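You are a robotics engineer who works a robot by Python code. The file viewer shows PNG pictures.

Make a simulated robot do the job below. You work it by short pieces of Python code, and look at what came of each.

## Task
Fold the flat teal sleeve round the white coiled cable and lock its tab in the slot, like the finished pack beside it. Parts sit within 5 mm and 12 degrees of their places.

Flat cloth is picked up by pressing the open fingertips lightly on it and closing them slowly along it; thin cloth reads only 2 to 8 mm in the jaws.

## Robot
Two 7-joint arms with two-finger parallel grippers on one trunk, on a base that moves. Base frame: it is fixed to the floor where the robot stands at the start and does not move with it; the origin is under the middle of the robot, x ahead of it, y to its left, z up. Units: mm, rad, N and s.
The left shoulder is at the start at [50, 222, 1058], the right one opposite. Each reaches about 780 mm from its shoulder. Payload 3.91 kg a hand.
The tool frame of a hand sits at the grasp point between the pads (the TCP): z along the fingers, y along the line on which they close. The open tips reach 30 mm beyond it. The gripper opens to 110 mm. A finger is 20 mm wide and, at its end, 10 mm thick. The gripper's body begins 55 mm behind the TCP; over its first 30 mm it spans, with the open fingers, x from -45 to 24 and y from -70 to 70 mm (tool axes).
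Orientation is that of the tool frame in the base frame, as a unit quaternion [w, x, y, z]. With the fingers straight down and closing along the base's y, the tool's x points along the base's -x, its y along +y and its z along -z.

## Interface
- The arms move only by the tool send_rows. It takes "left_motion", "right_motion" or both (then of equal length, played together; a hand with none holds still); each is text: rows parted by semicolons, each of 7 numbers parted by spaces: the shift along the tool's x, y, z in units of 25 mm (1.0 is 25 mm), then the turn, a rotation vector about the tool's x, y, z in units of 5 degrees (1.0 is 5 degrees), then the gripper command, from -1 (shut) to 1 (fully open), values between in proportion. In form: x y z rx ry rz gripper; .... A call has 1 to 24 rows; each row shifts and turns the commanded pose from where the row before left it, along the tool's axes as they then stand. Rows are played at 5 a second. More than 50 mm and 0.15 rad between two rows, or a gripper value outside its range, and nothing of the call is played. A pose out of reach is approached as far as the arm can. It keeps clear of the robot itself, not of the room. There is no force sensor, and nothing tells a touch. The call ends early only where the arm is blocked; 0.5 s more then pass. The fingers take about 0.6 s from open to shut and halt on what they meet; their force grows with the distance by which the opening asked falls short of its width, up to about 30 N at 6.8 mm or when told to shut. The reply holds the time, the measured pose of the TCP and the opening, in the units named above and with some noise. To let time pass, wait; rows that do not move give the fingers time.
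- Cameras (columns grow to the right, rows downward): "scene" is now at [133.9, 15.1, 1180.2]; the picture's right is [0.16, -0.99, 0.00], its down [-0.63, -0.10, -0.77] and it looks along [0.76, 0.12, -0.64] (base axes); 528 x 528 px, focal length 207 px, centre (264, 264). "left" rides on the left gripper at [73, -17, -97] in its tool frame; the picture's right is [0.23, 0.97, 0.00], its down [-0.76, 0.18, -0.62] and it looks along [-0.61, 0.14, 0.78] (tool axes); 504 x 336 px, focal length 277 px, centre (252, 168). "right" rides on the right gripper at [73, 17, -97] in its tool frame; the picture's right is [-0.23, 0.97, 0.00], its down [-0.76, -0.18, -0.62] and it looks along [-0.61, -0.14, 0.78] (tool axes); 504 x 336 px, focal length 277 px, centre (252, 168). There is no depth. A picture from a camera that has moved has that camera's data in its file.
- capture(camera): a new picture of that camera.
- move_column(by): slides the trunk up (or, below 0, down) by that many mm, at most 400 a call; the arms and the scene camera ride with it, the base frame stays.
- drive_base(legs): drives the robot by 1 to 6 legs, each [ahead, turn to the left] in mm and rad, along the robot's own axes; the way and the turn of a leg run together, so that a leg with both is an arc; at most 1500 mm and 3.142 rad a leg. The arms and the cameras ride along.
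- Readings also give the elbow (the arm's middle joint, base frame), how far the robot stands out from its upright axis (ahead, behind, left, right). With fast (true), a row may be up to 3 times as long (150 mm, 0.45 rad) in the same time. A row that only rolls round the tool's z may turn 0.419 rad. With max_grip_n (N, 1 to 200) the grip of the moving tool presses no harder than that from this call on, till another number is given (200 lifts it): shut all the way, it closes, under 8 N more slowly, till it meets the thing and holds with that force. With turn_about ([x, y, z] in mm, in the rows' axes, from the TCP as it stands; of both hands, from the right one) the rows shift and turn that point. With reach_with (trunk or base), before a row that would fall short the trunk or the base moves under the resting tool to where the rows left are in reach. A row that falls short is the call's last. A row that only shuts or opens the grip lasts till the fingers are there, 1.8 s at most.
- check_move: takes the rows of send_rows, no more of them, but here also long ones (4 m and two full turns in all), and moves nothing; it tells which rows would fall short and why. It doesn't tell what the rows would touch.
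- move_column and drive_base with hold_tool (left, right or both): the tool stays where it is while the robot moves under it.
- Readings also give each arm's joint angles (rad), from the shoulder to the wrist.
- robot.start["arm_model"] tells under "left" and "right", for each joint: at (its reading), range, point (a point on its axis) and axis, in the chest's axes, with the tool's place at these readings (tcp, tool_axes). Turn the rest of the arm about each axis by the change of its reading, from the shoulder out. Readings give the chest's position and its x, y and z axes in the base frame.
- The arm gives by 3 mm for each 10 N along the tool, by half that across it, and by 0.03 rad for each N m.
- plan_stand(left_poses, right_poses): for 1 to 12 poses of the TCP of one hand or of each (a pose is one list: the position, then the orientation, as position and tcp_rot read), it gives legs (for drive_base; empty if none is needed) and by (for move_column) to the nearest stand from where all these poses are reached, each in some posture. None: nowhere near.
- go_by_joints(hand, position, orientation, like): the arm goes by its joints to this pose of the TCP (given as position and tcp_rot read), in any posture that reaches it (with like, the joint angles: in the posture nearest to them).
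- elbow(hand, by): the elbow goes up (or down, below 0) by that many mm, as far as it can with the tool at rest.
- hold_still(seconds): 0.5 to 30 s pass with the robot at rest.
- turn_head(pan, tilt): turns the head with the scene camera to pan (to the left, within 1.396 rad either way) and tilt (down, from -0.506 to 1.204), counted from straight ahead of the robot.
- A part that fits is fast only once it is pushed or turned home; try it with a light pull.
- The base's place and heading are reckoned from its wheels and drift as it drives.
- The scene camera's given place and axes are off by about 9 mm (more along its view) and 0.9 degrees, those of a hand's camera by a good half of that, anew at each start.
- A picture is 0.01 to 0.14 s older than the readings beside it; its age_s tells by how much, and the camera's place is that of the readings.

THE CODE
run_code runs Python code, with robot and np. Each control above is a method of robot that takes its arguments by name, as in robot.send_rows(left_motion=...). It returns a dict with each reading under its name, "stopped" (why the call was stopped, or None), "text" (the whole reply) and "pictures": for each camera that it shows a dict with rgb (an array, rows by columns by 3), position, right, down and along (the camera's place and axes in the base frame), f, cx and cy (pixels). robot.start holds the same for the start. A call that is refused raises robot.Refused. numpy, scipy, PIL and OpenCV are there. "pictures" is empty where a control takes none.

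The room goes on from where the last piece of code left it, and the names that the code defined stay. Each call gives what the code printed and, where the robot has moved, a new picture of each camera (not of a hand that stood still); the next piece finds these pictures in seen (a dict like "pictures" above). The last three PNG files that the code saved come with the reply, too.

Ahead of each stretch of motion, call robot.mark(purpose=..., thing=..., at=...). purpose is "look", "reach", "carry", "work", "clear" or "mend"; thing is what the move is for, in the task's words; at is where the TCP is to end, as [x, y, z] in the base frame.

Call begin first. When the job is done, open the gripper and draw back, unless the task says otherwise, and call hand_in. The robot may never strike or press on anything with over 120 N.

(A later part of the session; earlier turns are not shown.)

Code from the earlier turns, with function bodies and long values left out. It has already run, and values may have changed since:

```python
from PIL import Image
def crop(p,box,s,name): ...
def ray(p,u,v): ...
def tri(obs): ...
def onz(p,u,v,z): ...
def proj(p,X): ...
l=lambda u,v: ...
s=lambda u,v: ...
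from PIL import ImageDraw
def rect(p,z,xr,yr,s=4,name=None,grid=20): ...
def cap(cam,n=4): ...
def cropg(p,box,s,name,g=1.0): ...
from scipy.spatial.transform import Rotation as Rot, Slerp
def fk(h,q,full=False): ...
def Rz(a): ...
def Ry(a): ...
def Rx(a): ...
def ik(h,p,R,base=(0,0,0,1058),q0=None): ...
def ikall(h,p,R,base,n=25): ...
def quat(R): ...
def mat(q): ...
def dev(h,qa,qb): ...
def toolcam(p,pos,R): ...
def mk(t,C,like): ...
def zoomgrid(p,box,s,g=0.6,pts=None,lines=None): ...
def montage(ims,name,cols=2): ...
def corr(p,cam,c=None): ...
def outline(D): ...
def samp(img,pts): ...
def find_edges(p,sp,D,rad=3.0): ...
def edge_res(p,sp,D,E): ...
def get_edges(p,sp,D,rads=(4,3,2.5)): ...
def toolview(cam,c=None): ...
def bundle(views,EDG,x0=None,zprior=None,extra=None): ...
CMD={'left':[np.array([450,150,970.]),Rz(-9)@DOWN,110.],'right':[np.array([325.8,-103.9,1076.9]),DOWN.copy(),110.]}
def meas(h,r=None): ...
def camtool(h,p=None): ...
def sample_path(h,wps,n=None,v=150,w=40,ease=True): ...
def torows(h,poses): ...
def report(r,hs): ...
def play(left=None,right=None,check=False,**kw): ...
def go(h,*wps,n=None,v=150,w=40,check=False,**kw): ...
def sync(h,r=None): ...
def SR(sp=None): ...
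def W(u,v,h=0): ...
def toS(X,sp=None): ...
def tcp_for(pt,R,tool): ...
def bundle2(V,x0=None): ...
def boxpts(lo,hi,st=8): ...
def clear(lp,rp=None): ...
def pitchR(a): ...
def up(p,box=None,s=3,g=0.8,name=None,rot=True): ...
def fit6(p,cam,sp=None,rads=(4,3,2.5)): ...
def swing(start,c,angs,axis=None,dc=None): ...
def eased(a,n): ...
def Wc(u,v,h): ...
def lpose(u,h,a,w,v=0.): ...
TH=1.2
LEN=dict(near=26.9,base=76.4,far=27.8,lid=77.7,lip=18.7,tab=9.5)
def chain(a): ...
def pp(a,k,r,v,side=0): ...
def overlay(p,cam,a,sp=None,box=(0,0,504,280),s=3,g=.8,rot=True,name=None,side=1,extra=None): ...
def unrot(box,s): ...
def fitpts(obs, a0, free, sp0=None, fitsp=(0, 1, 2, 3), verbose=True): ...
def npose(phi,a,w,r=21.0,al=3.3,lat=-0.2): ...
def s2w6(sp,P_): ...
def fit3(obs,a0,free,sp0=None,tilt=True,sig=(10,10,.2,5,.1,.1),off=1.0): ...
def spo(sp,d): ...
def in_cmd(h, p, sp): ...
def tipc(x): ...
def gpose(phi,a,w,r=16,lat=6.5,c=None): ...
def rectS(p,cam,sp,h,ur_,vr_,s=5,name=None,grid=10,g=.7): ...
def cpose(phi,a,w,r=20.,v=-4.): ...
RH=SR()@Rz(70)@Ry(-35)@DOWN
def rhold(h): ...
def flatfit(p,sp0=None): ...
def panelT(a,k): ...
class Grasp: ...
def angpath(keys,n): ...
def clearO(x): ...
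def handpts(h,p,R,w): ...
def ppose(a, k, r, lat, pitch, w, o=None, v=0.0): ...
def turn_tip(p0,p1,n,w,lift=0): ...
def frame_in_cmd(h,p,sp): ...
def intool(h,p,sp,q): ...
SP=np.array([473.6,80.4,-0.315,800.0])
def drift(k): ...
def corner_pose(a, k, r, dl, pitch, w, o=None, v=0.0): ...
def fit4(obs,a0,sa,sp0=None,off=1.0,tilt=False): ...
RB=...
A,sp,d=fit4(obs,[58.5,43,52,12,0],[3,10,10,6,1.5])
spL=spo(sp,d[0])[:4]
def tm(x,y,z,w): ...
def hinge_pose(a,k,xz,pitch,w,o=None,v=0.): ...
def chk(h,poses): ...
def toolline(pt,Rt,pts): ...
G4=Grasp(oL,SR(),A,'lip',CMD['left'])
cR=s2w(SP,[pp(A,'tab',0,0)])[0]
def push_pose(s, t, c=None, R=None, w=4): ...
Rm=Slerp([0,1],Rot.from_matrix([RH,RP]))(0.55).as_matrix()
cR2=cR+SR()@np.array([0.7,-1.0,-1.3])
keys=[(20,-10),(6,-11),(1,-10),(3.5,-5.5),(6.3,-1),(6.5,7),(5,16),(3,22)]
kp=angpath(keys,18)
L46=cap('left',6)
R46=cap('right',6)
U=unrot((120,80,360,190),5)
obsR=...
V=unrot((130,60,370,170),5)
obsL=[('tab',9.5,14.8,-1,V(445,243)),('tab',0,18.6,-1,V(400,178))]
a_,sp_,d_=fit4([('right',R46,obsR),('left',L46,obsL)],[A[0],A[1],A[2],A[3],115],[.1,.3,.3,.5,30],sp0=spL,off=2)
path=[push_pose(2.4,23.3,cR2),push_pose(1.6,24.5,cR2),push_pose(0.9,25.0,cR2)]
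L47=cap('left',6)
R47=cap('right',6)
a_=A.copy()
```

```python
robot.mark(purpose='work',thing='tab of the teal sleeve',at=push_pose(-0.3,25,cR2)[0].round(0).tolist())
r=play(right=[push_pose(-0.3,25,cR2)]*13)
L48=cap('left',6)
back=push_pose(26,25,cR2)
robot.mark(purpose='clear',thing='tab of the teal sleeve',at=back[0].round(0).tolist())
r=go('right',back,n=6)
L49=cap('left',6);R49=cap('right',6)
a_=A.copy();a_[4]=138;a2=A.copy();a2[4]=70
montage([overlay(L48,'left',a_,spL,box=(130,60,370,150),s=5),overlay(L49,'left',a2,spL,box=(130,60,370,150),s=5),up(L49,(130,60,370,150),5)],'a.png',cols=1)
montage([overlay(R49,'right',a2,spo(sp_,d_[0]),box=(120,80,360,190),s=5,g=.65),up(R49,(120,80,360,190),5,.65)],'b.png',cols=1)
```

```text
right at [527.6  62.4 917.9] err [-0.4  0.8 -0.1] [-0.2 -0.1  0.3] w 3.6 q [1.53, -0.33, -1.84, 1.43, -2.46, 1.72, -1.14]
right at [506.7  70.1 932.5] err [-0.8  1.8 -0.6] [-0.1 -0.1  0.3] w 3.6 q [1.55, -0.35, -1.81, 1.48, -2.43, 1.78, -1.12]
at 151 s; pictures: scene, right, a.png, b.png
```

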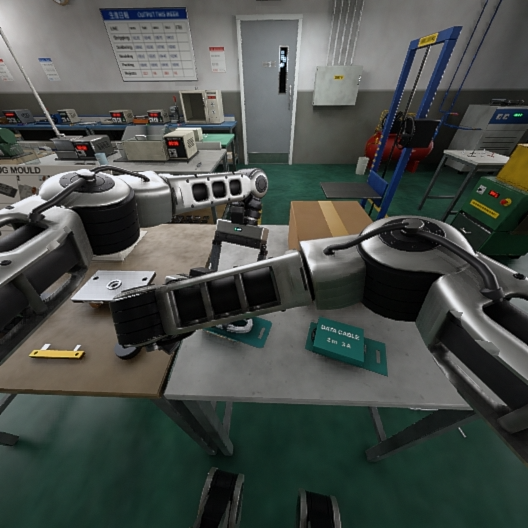

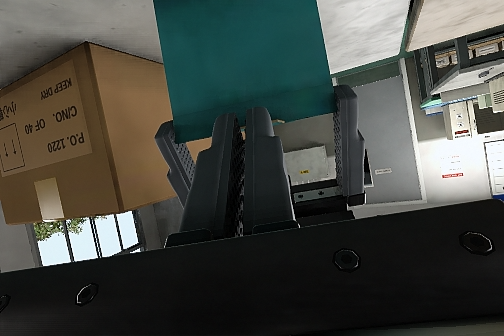

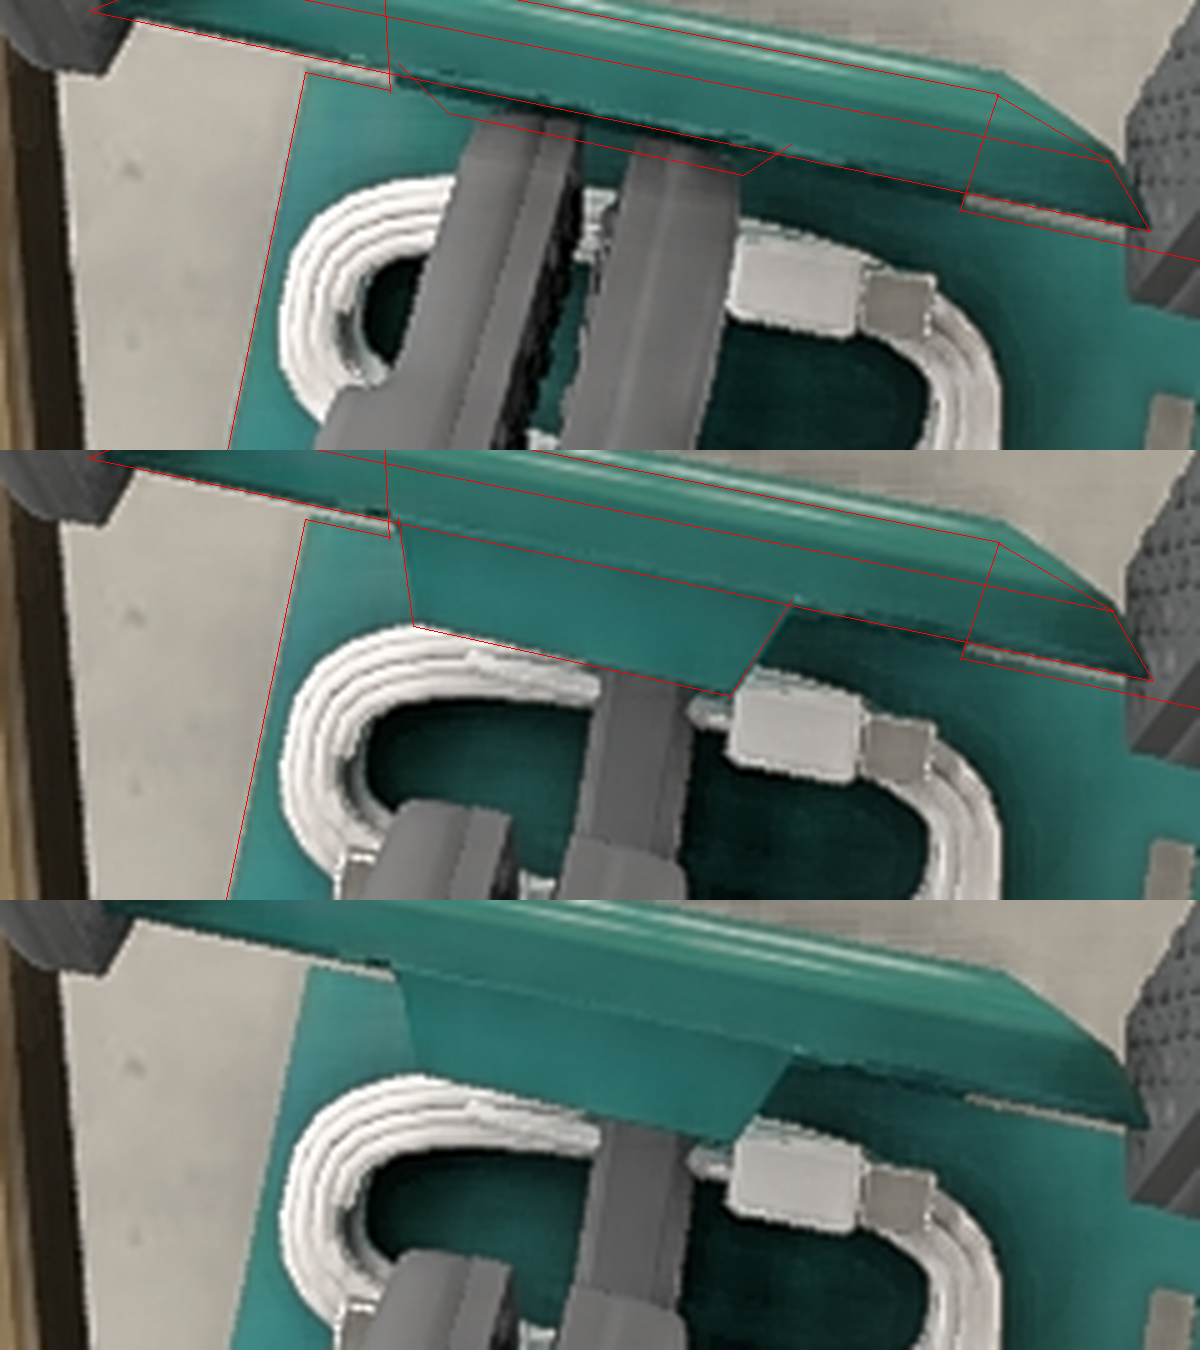

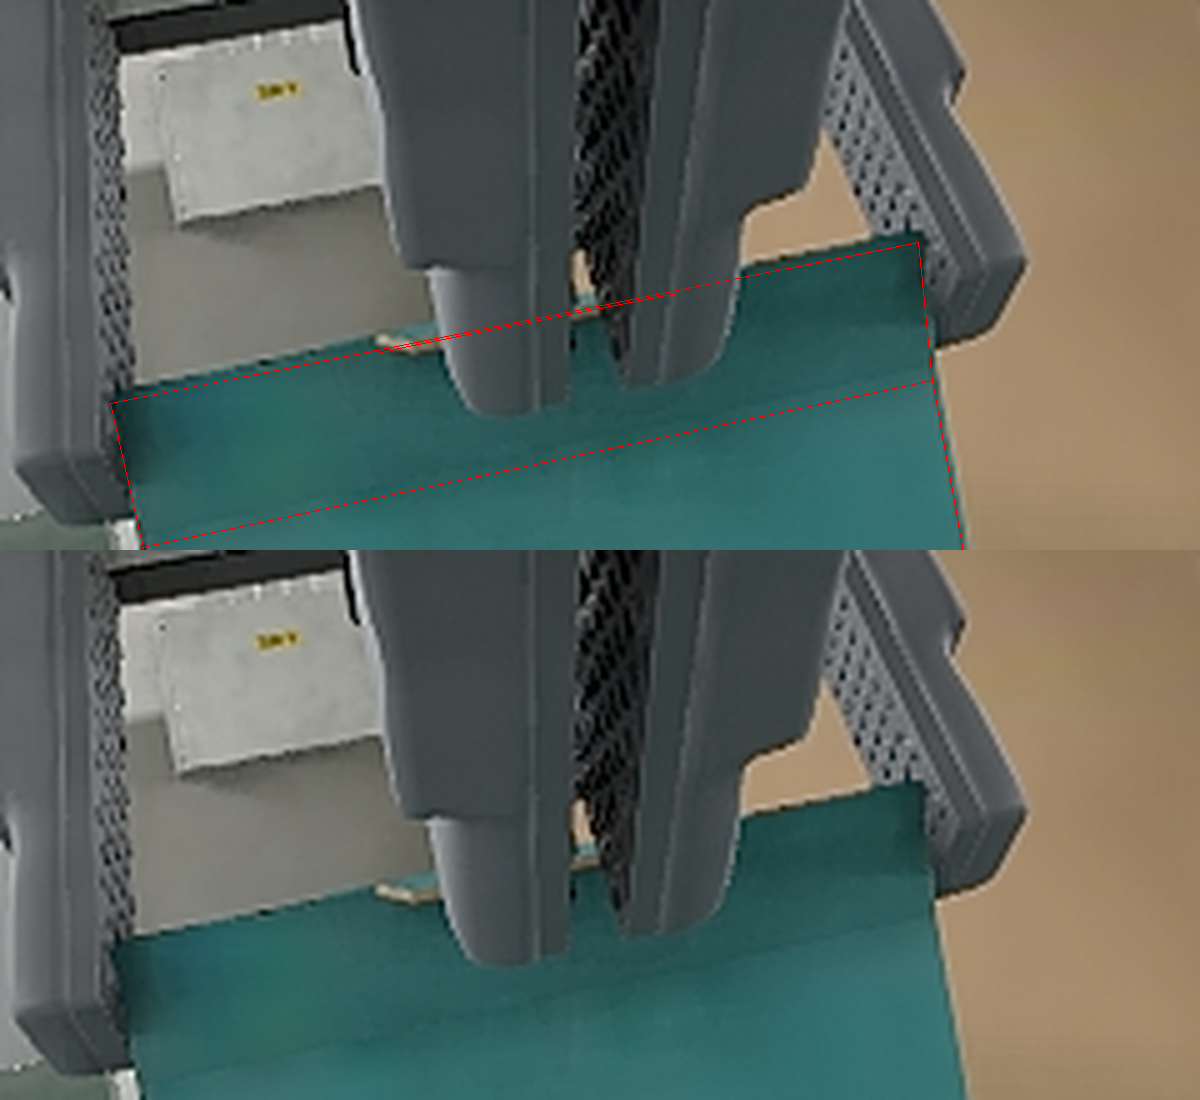

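```python
A[4]=79
wps=[[tcp_for(W(35,-55,75),Rm,[0,0,29.3]),Rm,25],[rhold(22),RH,41],[rhold(6),RH,41]]
path=sample_path('right',wps,n=15)
lp=[CMD['left'][0],CMD['left'][1],99]
print(min(min(v[0] for v in clear(lp,x).values()) for x in path))
robot.mark(purpose='reach',thing='hang end of the teal sleeve',at=rhold(-0.5).round(0).tolist())
r=play(right=path+[[rhold(3),RH,41]])
R50=cap('right',6);L50=cap('left',4)
overlay(R50,'right',A,SP,box=(100,40,420,260),s=4,name='a.png')
overlay(L50,'left',A,spL,box=(60,0,480,240),s=3,name='b.png')
print(RB)
```

```text
25
right at [476.3 -23.2 833.5] err [ 1.1 -0.4  0.2] [ 0.1 -0.1 -0. ] w 40.8 q [1.67, 0.29, -2.13, 1.92, -2.26, 0.59, -2.13]
[('base', 0, -98.5, 1, (304.6875, 69.0625)), ('base', 6, -104.5, 1, (284.375, 68.125)), ('base', 70.4, -104.5, 1, (167.1875, 123.125)), ('base', 76.4, -98.5, 1, (167.1875, 131.25)), ('base', 76.4, -50, 1, (220.625, 152.8125))]
at 155 s; pictures: scene, right, a.png, b.png
```

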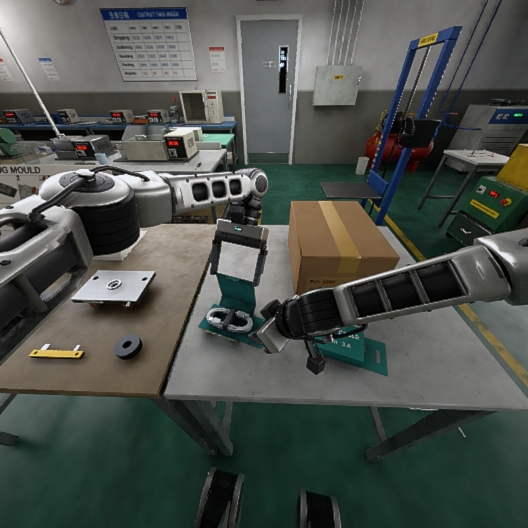

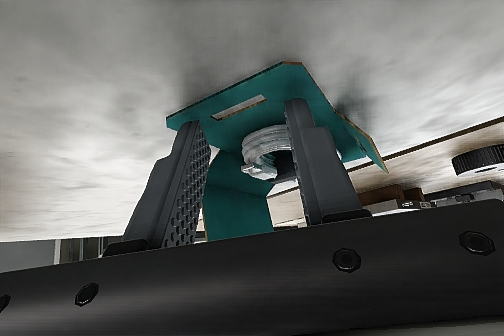

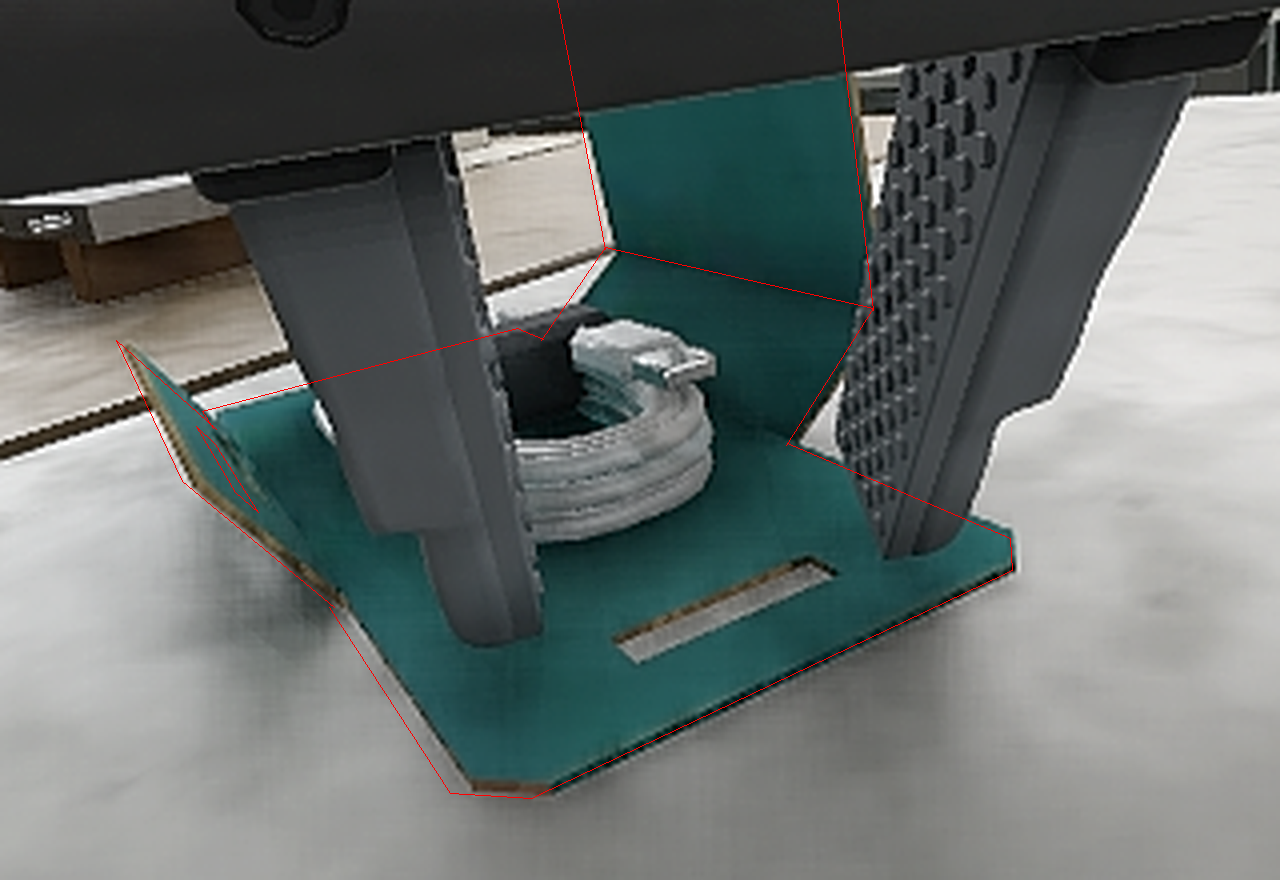

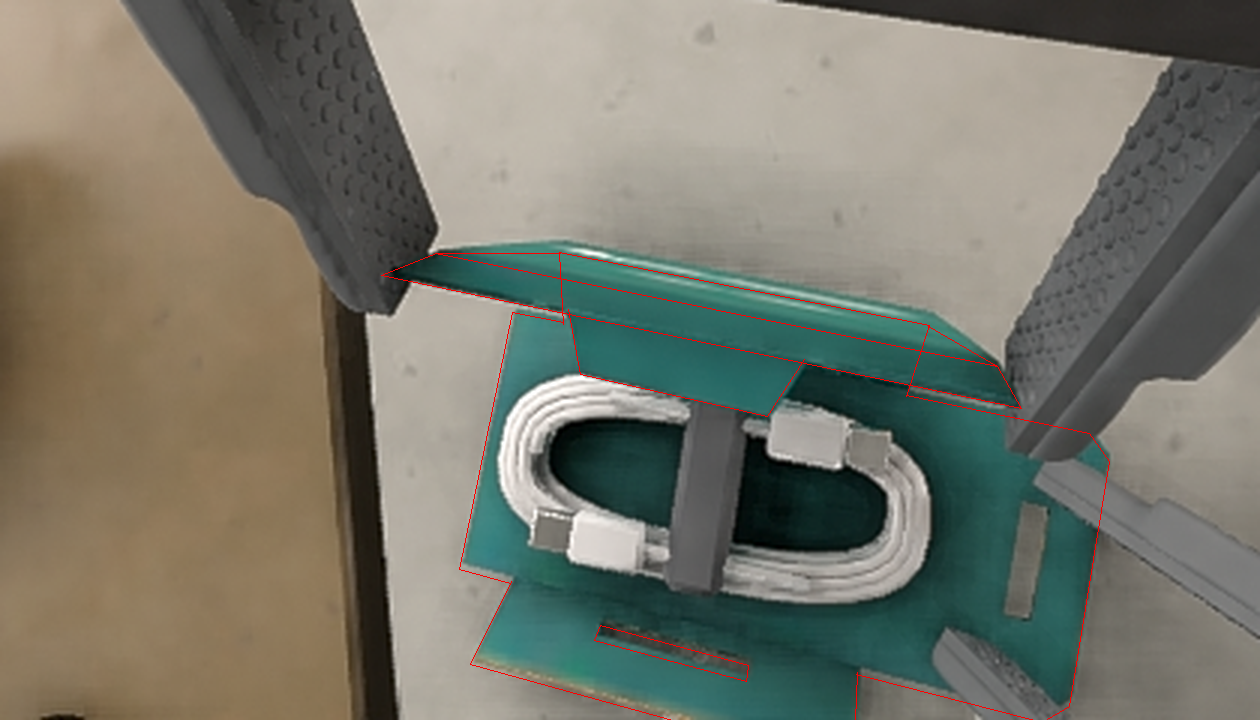

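```python
r=play(right=[[rhold(1),RH,41],[rhold(-0.6),RH,41]])
ap=angpath([A,[A[0],40,47,105,79]],22)
path=[G4(a,92,d=(0,1.0*(a[3]-A[3])/100,0)) for a in ap]
print([min(v[0] for v in clear([x[0],x[1],99]).values()) for x in path[::3]])
robot.mark(purpose='work',thing='lip of the teal sleeve',at=path[-1][0].round(0).tolist())
r=play(left=path,max_grip_n=11)
L51=cap('left',6);R51=cap('right',4)
overlay(L51,'left',ap[-1],spL,box=(60,0,480,260),s=3,name='a.png')
overlay(R51,'right',ap[-1],SP,box=(100,40,420,260),s=3,name='b.png')
```

```text
right at [475.6 -21.4 831.7] err [0.4 1.4 2. ] [ 0.1 -0.3 -0.1] w 40.4 q [1.67, 0.29, -2.13, 1.91, -2.28, 0.59, -2.12]
[56, 54, 52, 51, 49, 44, 32, 25]
left at [543.   58.8 910.8] err [ 0.2 -2.3 -0.1] [ 0.  -0.   0.1] w 99.2 q [1.63, 0.86, -2.03, 2.28, 0.3, -1.14, 1.69]
at 160 s; pictures: scene, left, a.png, b.png
```

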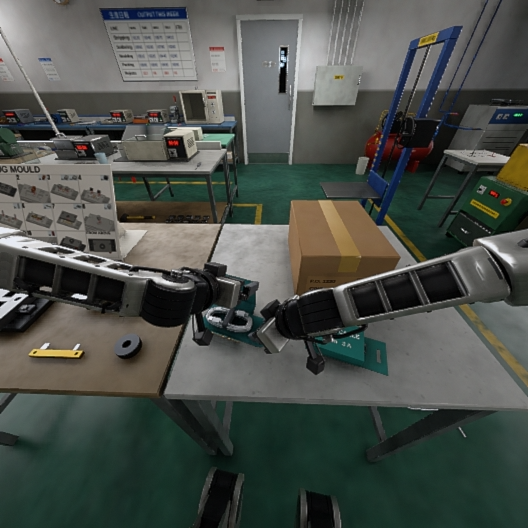

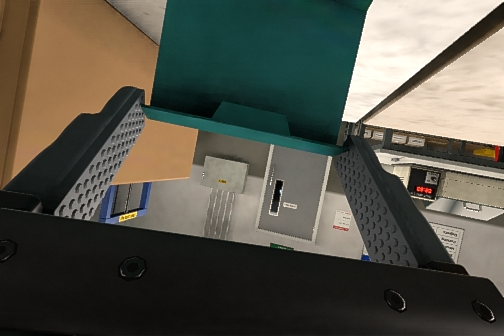

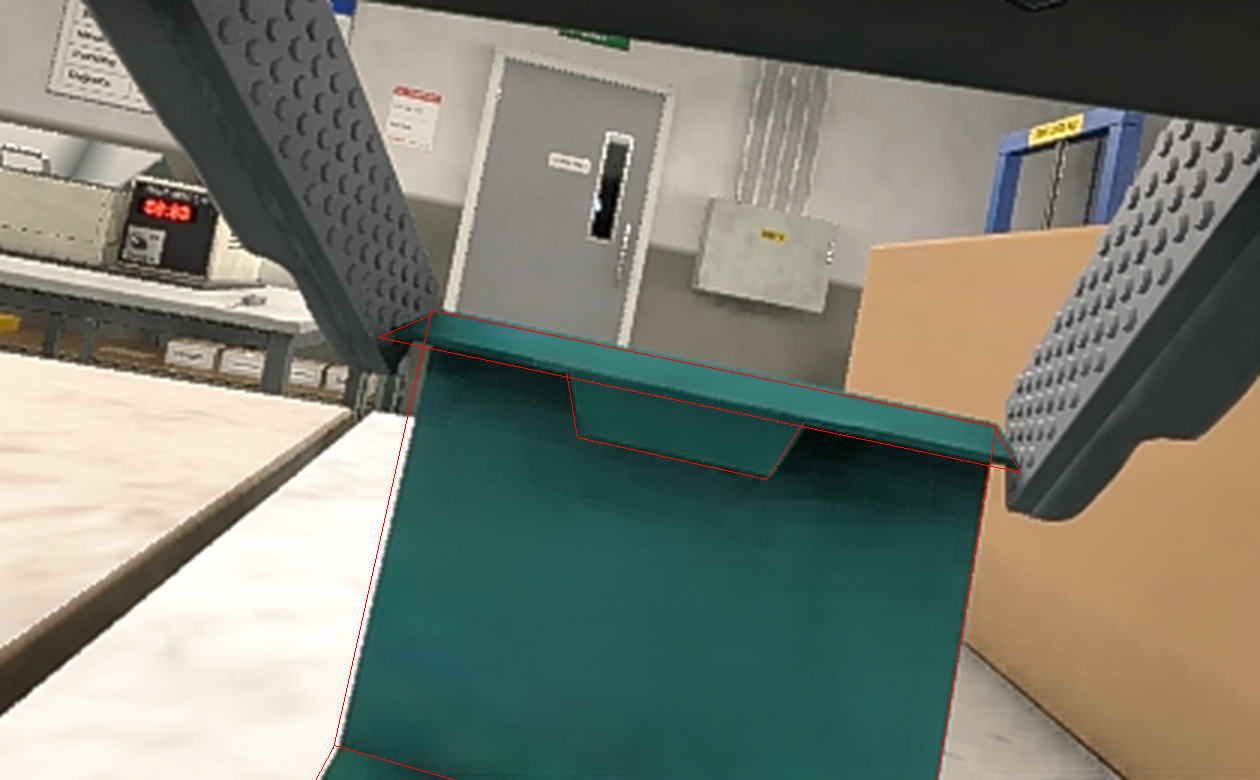

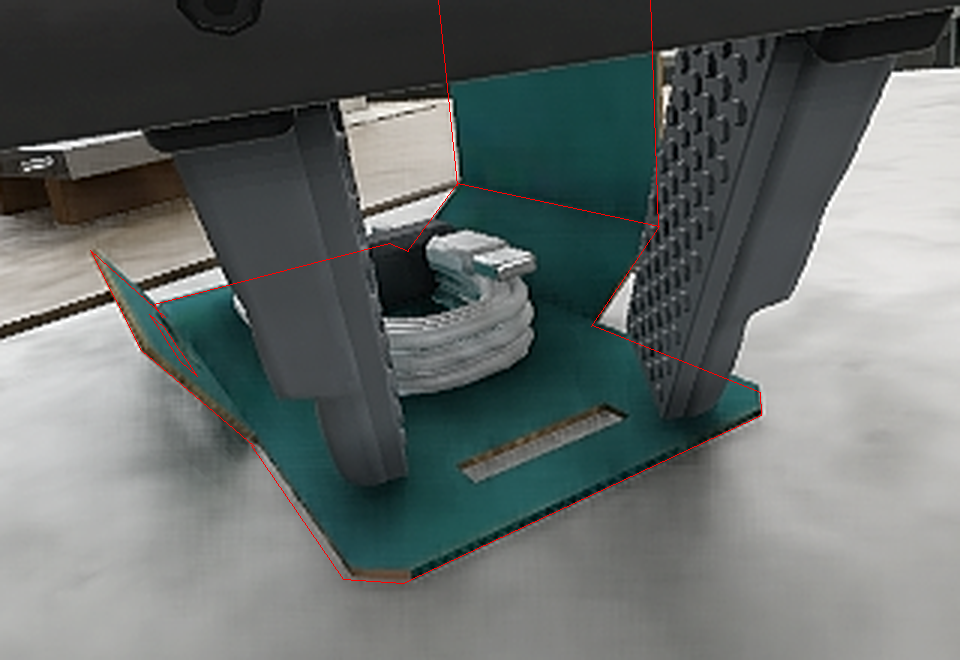

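```python
from scipy.optimize import minimize
def rects(a):
    c=chain(a);o={}
    o['wl']=(c['near'][0],c['near'][1],0,6.4);o['wu']=(c['near'][0],c['near'][1],11.3,26.9)
    for k in ('lid','lip','tab'): o[k]=(c[k][0],c[k][1],0,LEN[k])
    return o
def corners(rc):
    o,d,r0,r1=rc;n=np.array([-d[1],d[0]]);return np.array([o+d*r+n*s*TH/2 for r,s in ((r0,1),(r1,1),(r1,-1),(r0,-1))])
def pen(ra,rb):
    ca,cb=corners(ra),corners(rb);best=1e9
    for d in (ra[1],rb[1]):
        for ax in (d,np.array([-d[1],d[0]])):
            pa,pb=ca@ax,cb@ax;best=min(best,pa.max()-pb.min(),pb.max()-pa.min())
    return best
def simulate(keys,rest,step=0.35,kk=(1,1,.4)):
    # keys: lip-hinge (u,h) way points; returns list of angle sets
    keys=np.array(keys,float);dd=np.r_[0,np.cumsum(np.linalg.norm(np.diff(keys,axis=0),axis=1))]
    P=np.c_[np.interp(np.arange(0,dd[-1]+step,step),dd,keys[:,0]),np.interp(np.arange(0,dd[-1]+step,step),dd,keys[:,1])]
    x=np.array(rest,float);out=[]
    for p in P:
        f_,l_=farlid(p)
        def E(y):
            R_=rects([y[0],f_,l_,y[1],y[2]]);e=np.sum(np.array(kk)*(y-rest)**2)+2*np.sum((y-x)**2)
            for i in ('wl','wu'):
                for j in ('lid','lip','tab'): e+=3e4*max(0,pen(R_[i],R_[j]))**2
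            return e
        for it in range(2):
            x=minimize(E,x,method='Nelder-Mead',options=dict(xatol=.03,fatol=.05,initial_simplex=x+np.vstack([np.zeros(3),np.eye(3)*.7]))).x
        out.append([x[0],f_,l_,x[1],x[2]])
    return np.array(out),P
def farlid(p):
    q=np.array(p)-[LEN['base'],TH/2];D=np.linalg.norm(q);a,b=LEN['far'],LEN['lid']
    l=np.arccos((D*D-a*a-b*b)/(2*a*b));f=np.arctan2(q[1],q[0])-np.arctan2(b*np.sin(l),a+b*np.cos(l));return np.degrees(f),np.degrees(l)
def hinge(far,elev):
    return chain([0,far,180-elev-far,0,0])['lip'][0]
def drawsim(As,name,n=12,s=5):
    idx=np.linspace(0,len(As)-1,n).round().astype(int);ims=[]
    for i in idx:
        im=Image.new('RGB',(60*s,62*s),'white');d=ImageDraw.Draw(im);T=lambda q:((q[0]+32)*s,(58-q[1])*s)
        d.line([T((-32,0)),T((30,0))],fill='gray');d.rectangle([T((14,21)),T((30,1.2))],outline='gray')
        for k,rc in rects(As[i]).items(): d.polygon([T(q) for q in corners(rc)],fill='teal' if k[0]!='w' else 'brown')
        d.text((2,2),' '.join('%.0f'%v for v in As[i]),fill='black');ims.append(im)
    montage(ims,name,cols=4)
for al in (55,60,65,70):
    # tip position when it passes the wall's top
    for far in (111,115):
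        for el in np.arange(25,5,-.25):
            a=[59.4,far,180-el-far,al,79];t=pp(a,'tab',9.5,0,1)
            if t[2]<24.2: print(al,far,el,t.round(1),pp(a,'near',26.9,0,-1).round(1));break
keys=[hinge(113,20),hinge(113,10),hinge(108,4),(-2,31),(8,29),(12,26.5),(0,28.4)]
As,P=simulate(keys,np.array([59.4,58,79]))
drawsim(As,'a.png',16)
```

```text
55 111 13.25 [-17.8   0.   24.1] [-14.2   0.   23.4]
55 115 13.75 [-19.6   0.   24. ] [-14.2   0.   23.4]
60 111 13.75 [-16.    0.   24.1] [-14.2   0.   23.4]
60 115 14.25 [-17.8   0.   24.1] [-14.2   0.   23.4]
65 111 14.0 [-14.2   0.   23.9] [-14.2   0.   23.4]
65 115 14.5 [-16.    0.   23.9] [-14.2   0.   23.4]
70 111 14.25 [-12.3   0.   23.9] [-14.2   0.   23.4]
70 115 15.0 [-14.1   0.   24.2] [-14.2   0.   23.4]
at 160 s; pictures: a.png
```

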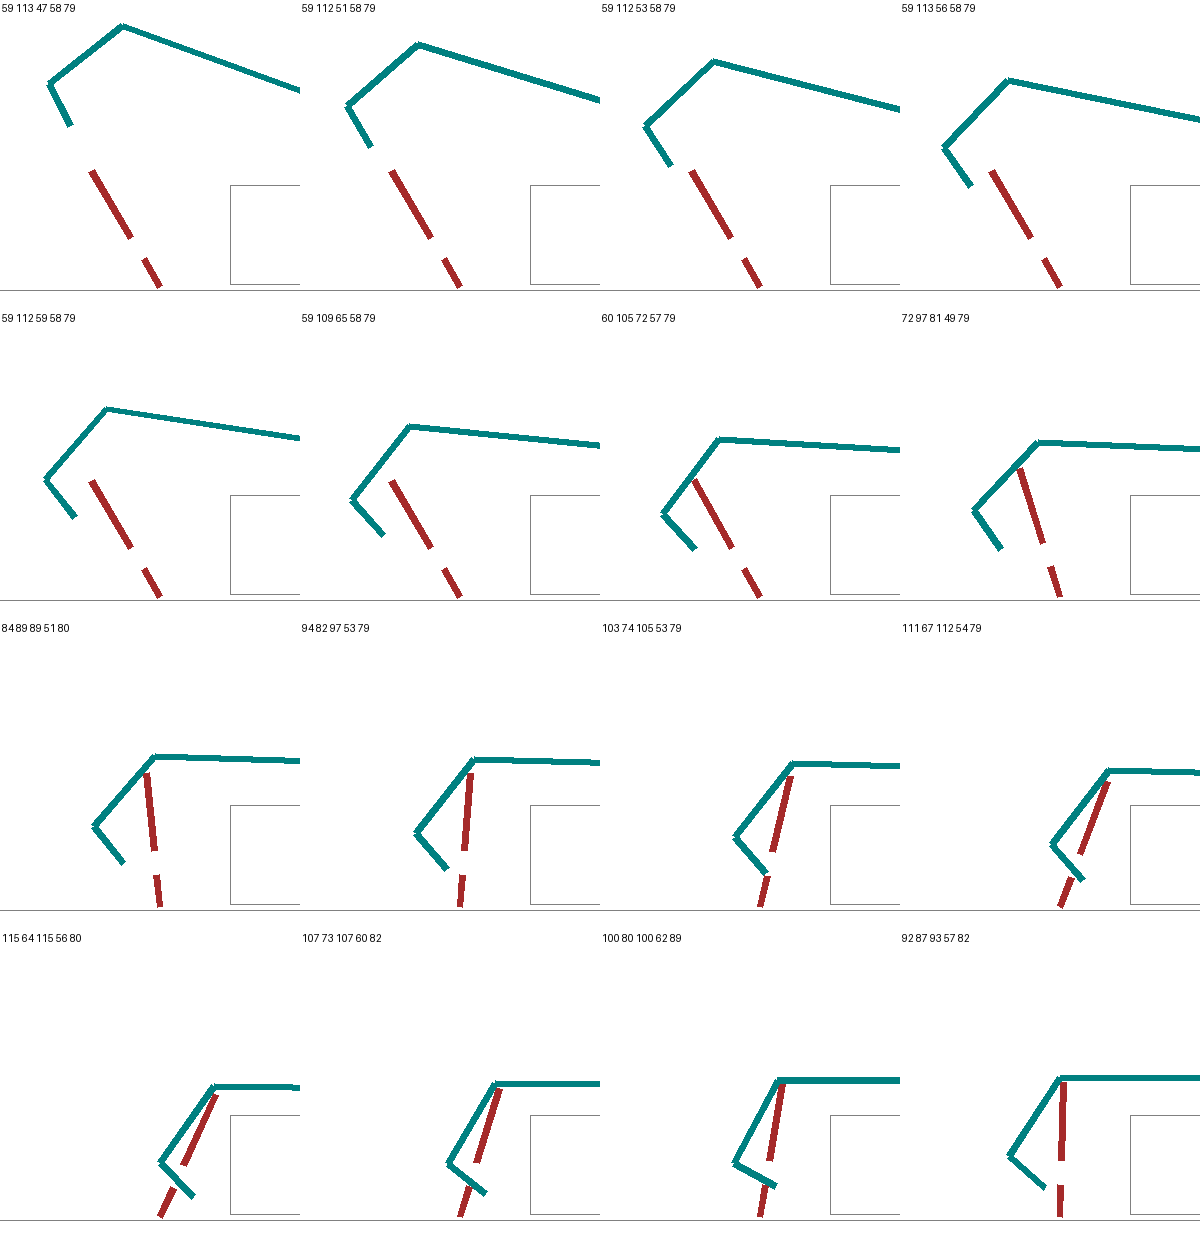

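```python
a0=ap[-1];a1=np.array([A[0],38.5,44.5,120,79]);a2=np.array([A[0],42,50.6,59,79])
p1=angpath([a0,a1],5);p2=angpath([a1,a2],12)
dv=lambda a:(0,1.2*(a[3]-11)/100,0)
path=[G4(a,92,d=dv(a)) for a in list(p1)+[a1]+list(p2)]
print([min(v[0] for v in clear([x[0],x[1],99]).values()) for x in path[::2]])
robot.mark(purpose='work',thing='lip of the teal sleeve',at=path[-1][0].round(0).tolist())
r=play(left=path,max_grip_n=11)
L52=cap('left',4)
x=path[-1]
robot.mark(purpose='clear',thing='lip of the teal sleeve',at=x[0].round(0).tolist())
r=play(left=[[x[0],x[1],104],[x[0],x[1],110],[x[0],x[1],110]])
L53=cap('left',6);R53=cap('right',6)
A=a2.copy()
overlay(L52,'left',A,spL,box=(60,0,480,260),s=3,name='a.png')
overlay(L53,'left',A,spL,box=(60,0,480,260),s=3,name='b.png')
overlay(R53,'right',A,SP,box=(100,40,420,260),s=3,name='c.png')
```

```text
[25, 23, 24, 23, 26, 35, 45, 48, 48]
left at [549.5  57.1 927.5] err [ 0.  -1.4  0.4] [-0. -0. -0.] w 99.4 q [1.85, 0.67, -1.93, 1.87, 1.52, -1.2, 1.02]
left at [548.8  55.2 926.9] err [-0.7 -3.3 -0.2] [ 0.   0.1 -0.3] w 110.0 q [1.85, 0.67, -1.93, 1.87, 1.52, -1.2, 1.02]
at 165 s; pictures: scene, left, a.png, b.png, c.png
```

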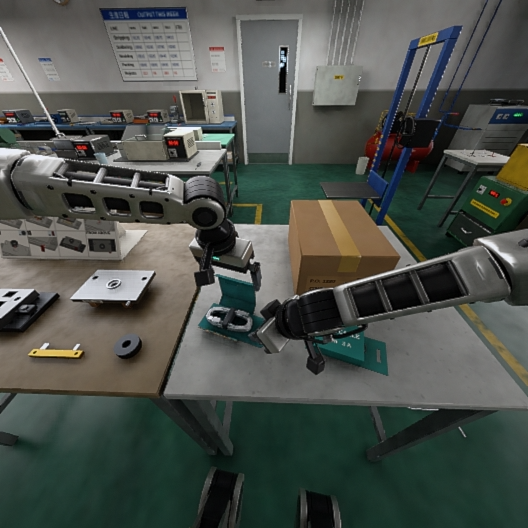

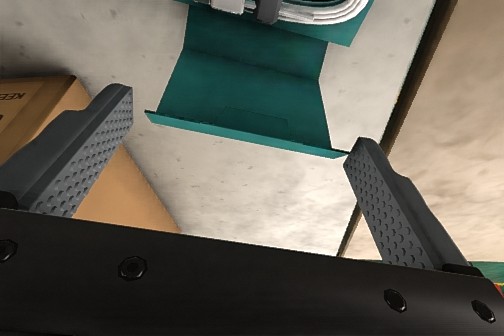

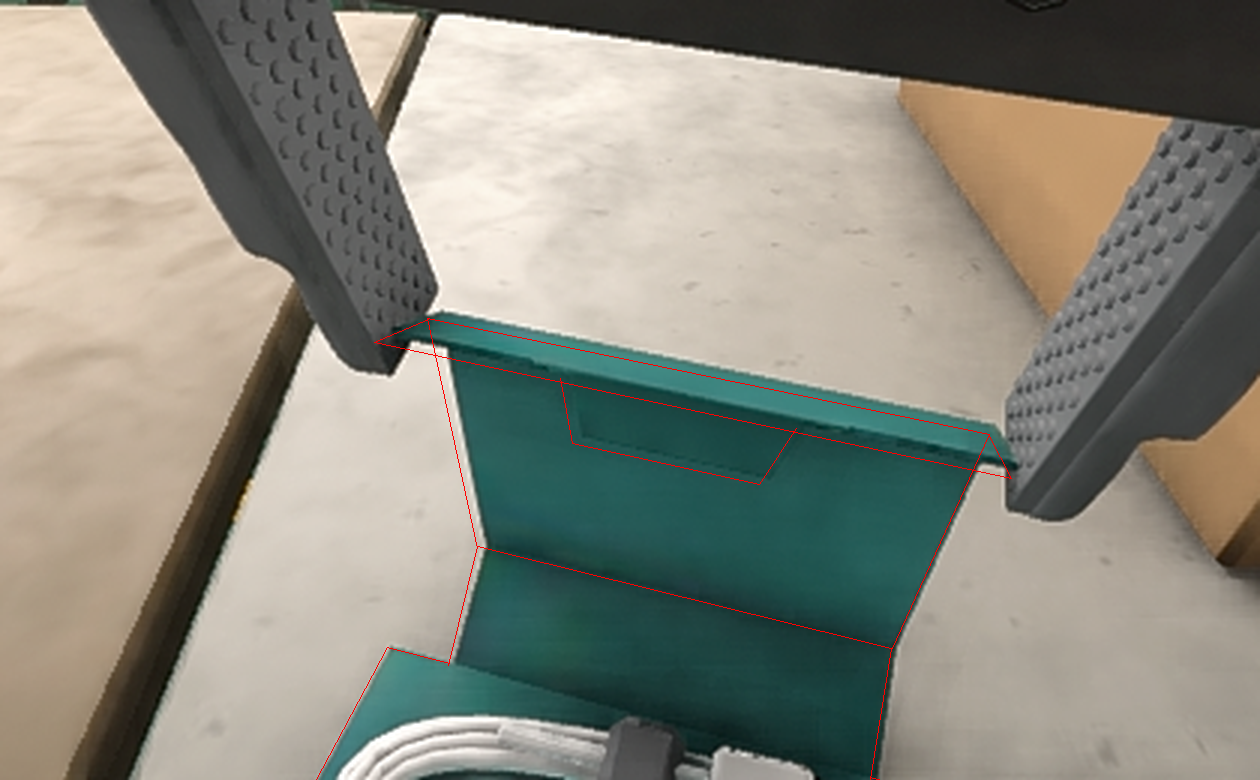

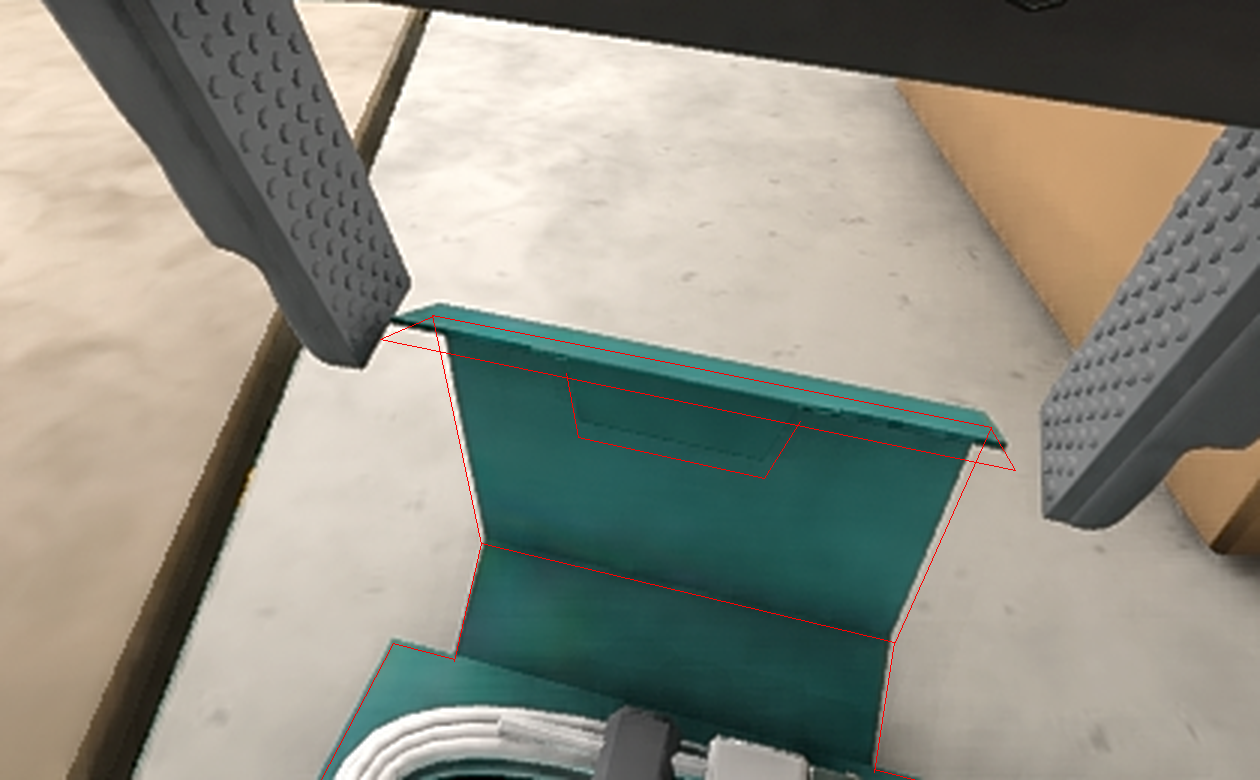

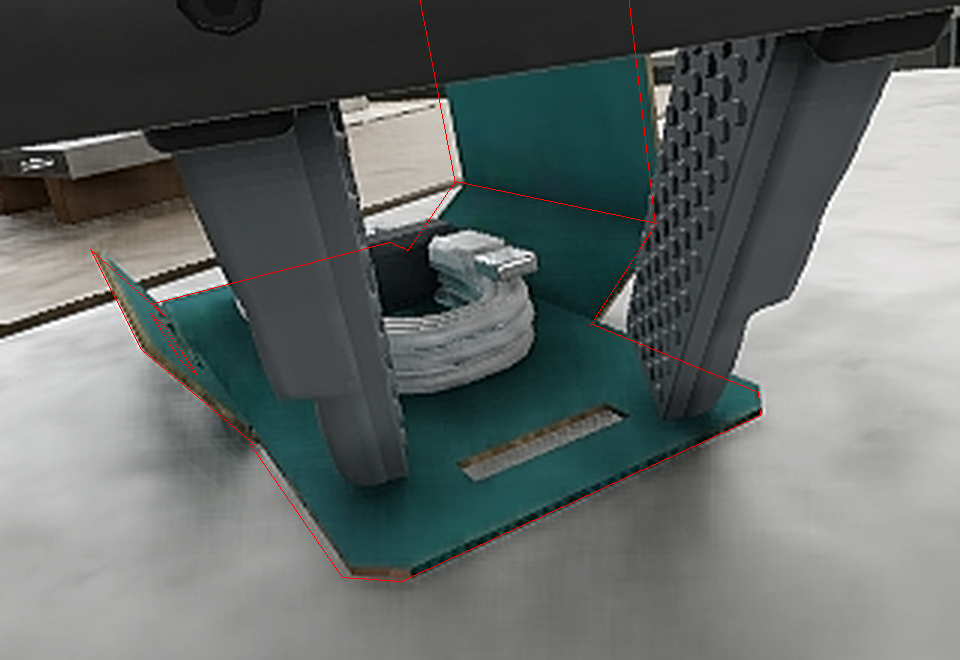

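```python
b=(130,0,380,170)
up(L53,b,5,.7,'a.png')
up(R53,(150,40,400,250),5,.7,'b.png')
```

```text
at 165 s; pictures: a.png, b.png
```

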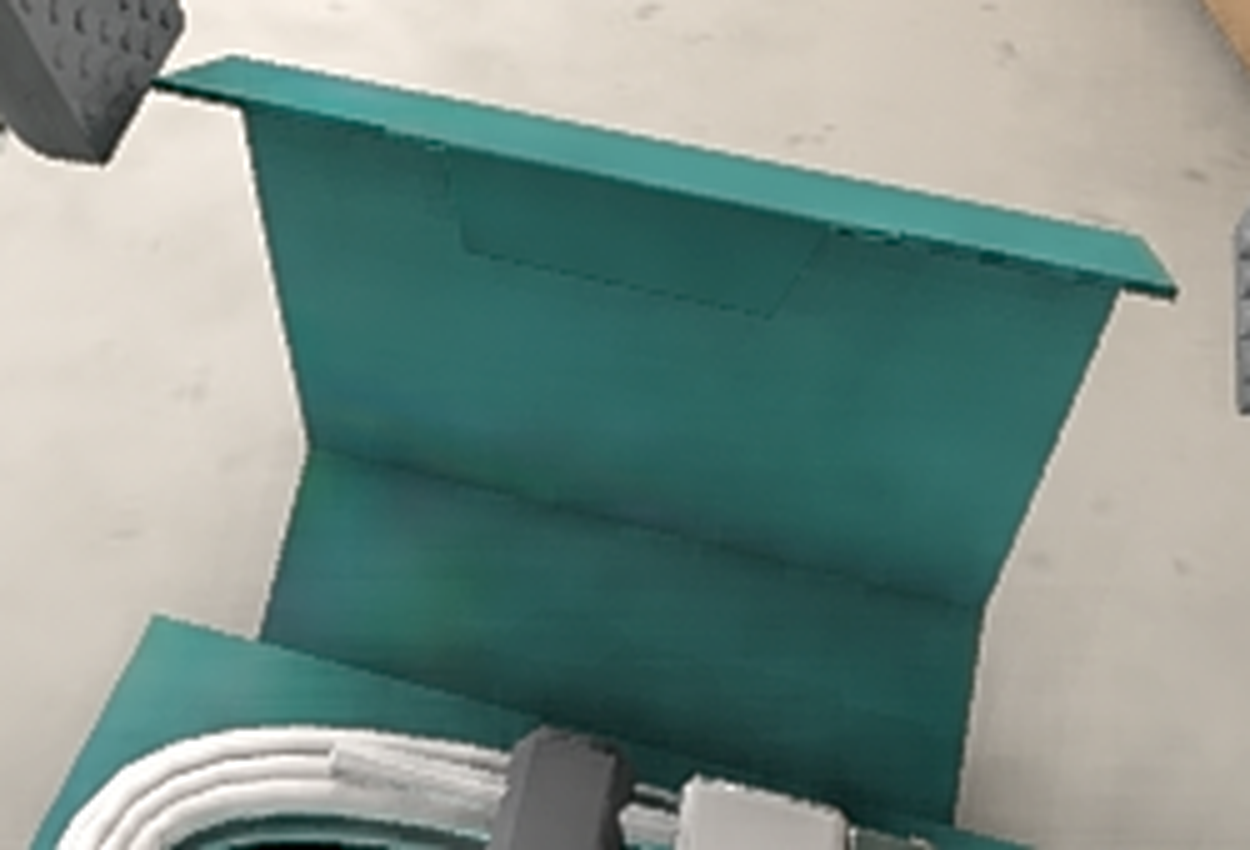

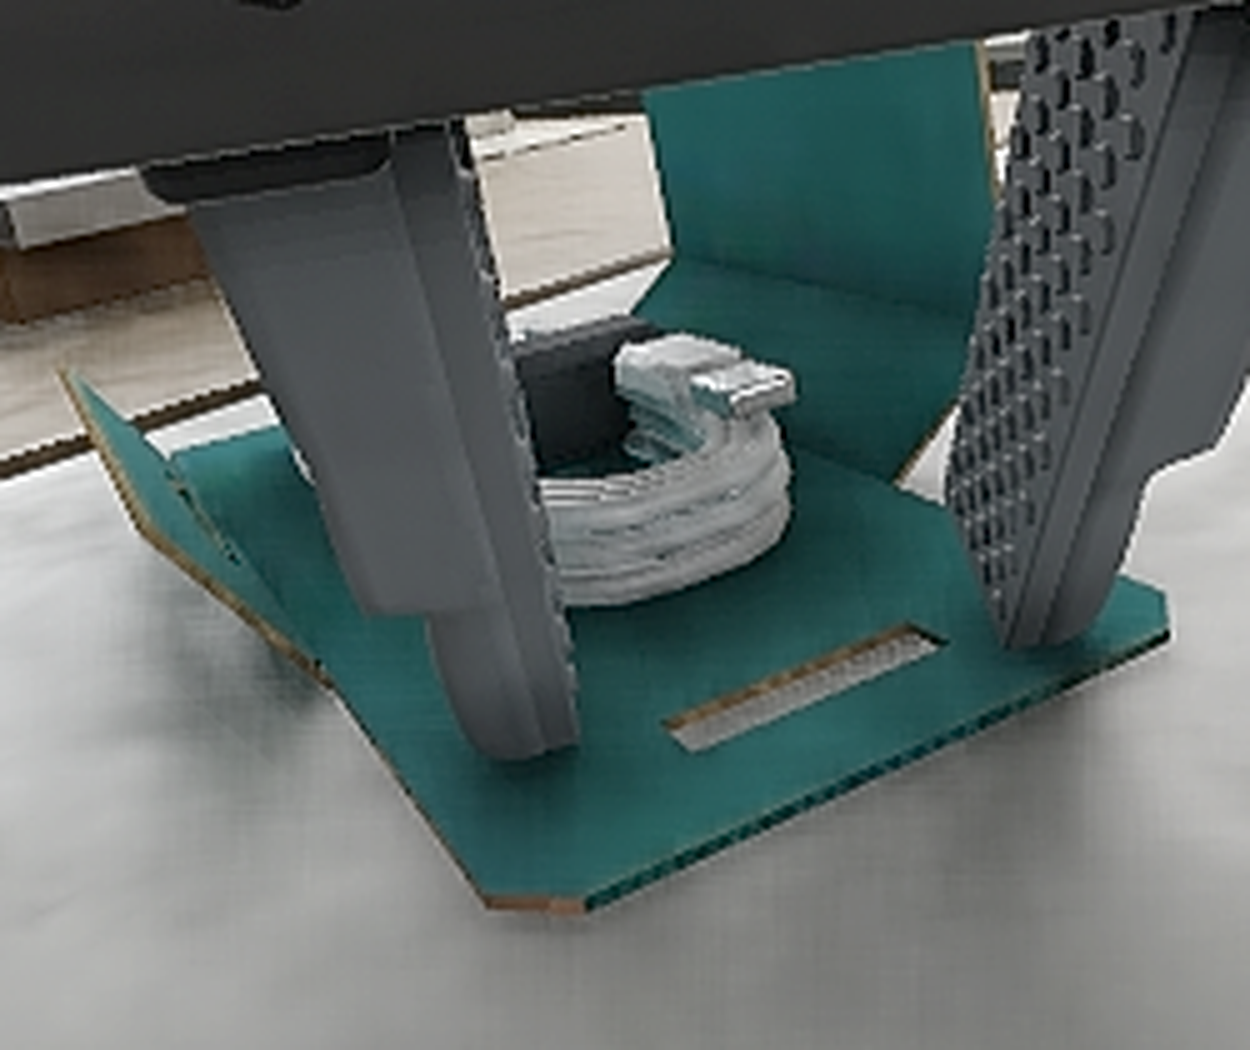

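```python
U=unrot((130,0,380,170),5);V=unrot((150,40,400,250),5)
oLl=[('lip',18.7,50,0,U(152,84)),('lip',18.7,-50,0,U(1177,294)),('lip',0,50,-1,U(230,55)),('lip',0,-50,-1,U(1141,237)),('lid',0,50,1,U(308,443)),('lid',0,-50,1,U(986,607)),('far',0,50,1,U(261,640)),('far',0,-50,1,U(955,823)),('base',76.4,66,1,U(157,615)),('tab',9.5,14.8,-1,U(466,250)),('tab',9.5,-14.8,-1,U(767,318))]
RB2=[('base',0,-98.5,1,V(485,898)),('base',6,-104.5,1,V(585,900)),('base',70.4,-104.5,1,V(1168,628)),('base',76.4,-98.5,1,V(1163,592)),('base',76.4,-50,1,V(895,483))]
oRr=RB2+[('lid',0,50,1,V(671,256)),('near',26.9,50,0,V(60,369)),('near',26.9,-50,0,V(143,535))]
A,sp_,d_=fit4([('left',L53,oLl),('right',R53,oRr)],A,[5,5,5,8,1.5],sp0=spL,off=1.2)
spL=spo(sp_,d_[0]);spR=spo(sp_,d_[1])
oL,QL=frame_in_cmd('left',L53,spL);print(oL,np.degrees(Rot.from_matrix(QL@SR().T).as_rotvec()))
print(intool('left',L53,spL,[pp(A,'lip',r_,v) for r_ in (0,18.7) for v in (50,-50)]).round(1))
```

```text
angles [58.  38.6 53.4 55.8 79.1] +- [0.7 1.1 1.1 1.  1.5] sp [475.175, 81.116, -0.316, 800.058, -0.002, -0.003] off [[-0.6, -0.1, -0.3], [0.7, 0.1, -0.3]] cost 11.1
[476.16809394  83.58523347 799.89497619] [-0.04467366 -0.11880959  0.1683272 ]
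[[ -9.4  51.6  34.5]
 [ -9.7 -48.4  34.3]
 [  3.6  51.5  21.1]
 [  3.3 -48.5  21. ]]
at 165 s; pictures: none, as the robot has not moved
```

```python
def angs(p,lip=56,tab=79,near=58):
    f_,l_=farlid(p);return np.array([near,f_,l_,lip,tab])
for pit in (35,38,41):
    g5=corner_pose(A,'lid',61,5.5,pit,110,o=oL+SR()@[-0.5,-0.5,0])
    G5=Grasp(oL,SR(),A,'lid',g5)
    cl=[G5([58,70,55,56,79]),G5([58,100,52,56,79]),G5(angs(hinge(113,20))),G5(angs(hinge(113,10))),G5(angs((-2,31))),G5(angs((9,29))),G5(angs((12,26.5))),G5(angs((0,28.4)))]
    print(pit,chk('left',[g5]+cl)[:300])
    for x in cl[2:]: print('   ',clear([x[0],x[1],99]))
```

```text
35 every row is in reach
    {'body': (27, 104), 'wrist': (84, 145), 'cam': (98, 98), 'fing': (21, 41)}
    {'body': (23, 83), 'wrist': (82, 114), 'cam': (105, 64), 'fing': (16, 30)}
    {'body': (19, 66), 'wrist': (77, 90), 'cam': (105, 38), 'fing': (14, 24)}
    {'body': (19, 64), 'wrist': (70, 88), 'cam': (97, 36), 'fing': (14, 22)}
    {'body': (18, 61), 'wrist': (68, 84), 'cam': (96, 32), 'fing': (14, 20)}
    {'body': (18, 62), 'wrist': (76, 84), 'cam': (106, 31), 'fing': (12, 22)}
38 every row is in reach
    {'body': (27, 107), 'wrist': (85, 150), 'cam': (96, 105), 'fing': (21, 41)}
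    {'body': (23, 86), 'wrist': (81, 121), 'cam': (103, 72), 'fing': (16, 30)}
    {'body': (19, 70), 'wrist': (76, 97), 'cam': (102, 46), 'fing': (14, 24)}
    {'body': (19, 68), 'wrist': (69, 95), 'cam': (94, 44), 'fing': (15, 22)}
    {'body': (18, 65), 'wrist': (67, 91), 'cam': (92, 40), 'fing': (15, 20)}
    {'body': (18, 66), 'wrist': (75, 91), 'cam': (102, 39), 'fing': (13, 22)}
41 left hand would fall short: row 1 (row 1: joint 6 at its end (1 is at the shoulder); short by 3.0 mm and 0.052 rad; another posture of the arm reaches the last pose; with reach_with the robot looks for a place from which the rows are in reach)
    {'body': (28, 110), 'wrist': (85, 155), 'cam': (95, 111), 'fing': (21, 41)}
    {'body': (22, 90), 'wrist': (80, 127), 'cam': (100, 79), 'fing': (16, 30)}
    {'body': (18, 74), 'wrist': (75, 104), 'cam': (99, 53), 'fing': (14, 24)}
    {'body': (18, 72), 'wrist': (69, 101), 'cam': (91, 51), 'fing': (16, 22)}
    {'body': (18, 69), 'wrist': (67, 97), 'cam': (89, 47), 'fing': (15, 20)}
    {'body': (18, 70), 'wrist': (73, 97), 'cam': (99, 46), 'fing': (13, 22)}
at 165 s; pictures: scene
```

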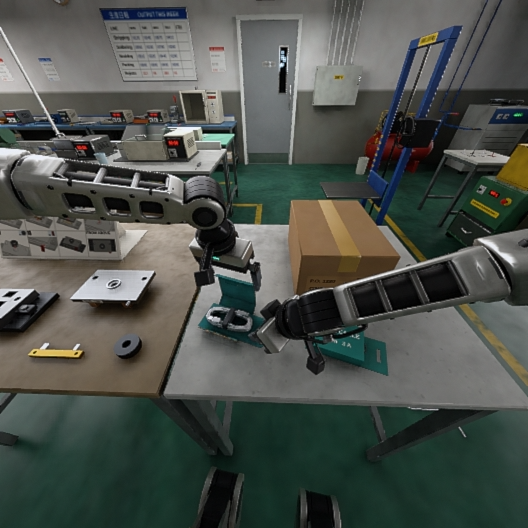

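```python
g5=corner_pose(A,'lid',61,5.5,35,110,o=oL+SR()@[-1.0,-1.0,0.5])
path=turn_tip(CMD['left'],g5,10,110)
robot.mark(purpose='reach',thing='lid of the teal sleeve',at=g5[0].round(0).tolist())
r=play(left=path)
L54=cap('left',6)
overlay(L54,'left',A,spL,box=(60,0,480,260),s=3,name='a.png')
up(L54,(110,0,380,190),4.8,.7,'b.png')
```

```text
left at [584.3  44.7 897. ] err [-0.5 -2.4 -0.4] [-0.1  0.3 -0. ] w 110.0 q [1.56, 0.06, -1.92, 0.55, 2.04, -1.97, 0.3]
at 167 s; pictures: scene, left, a.png, b.png
```

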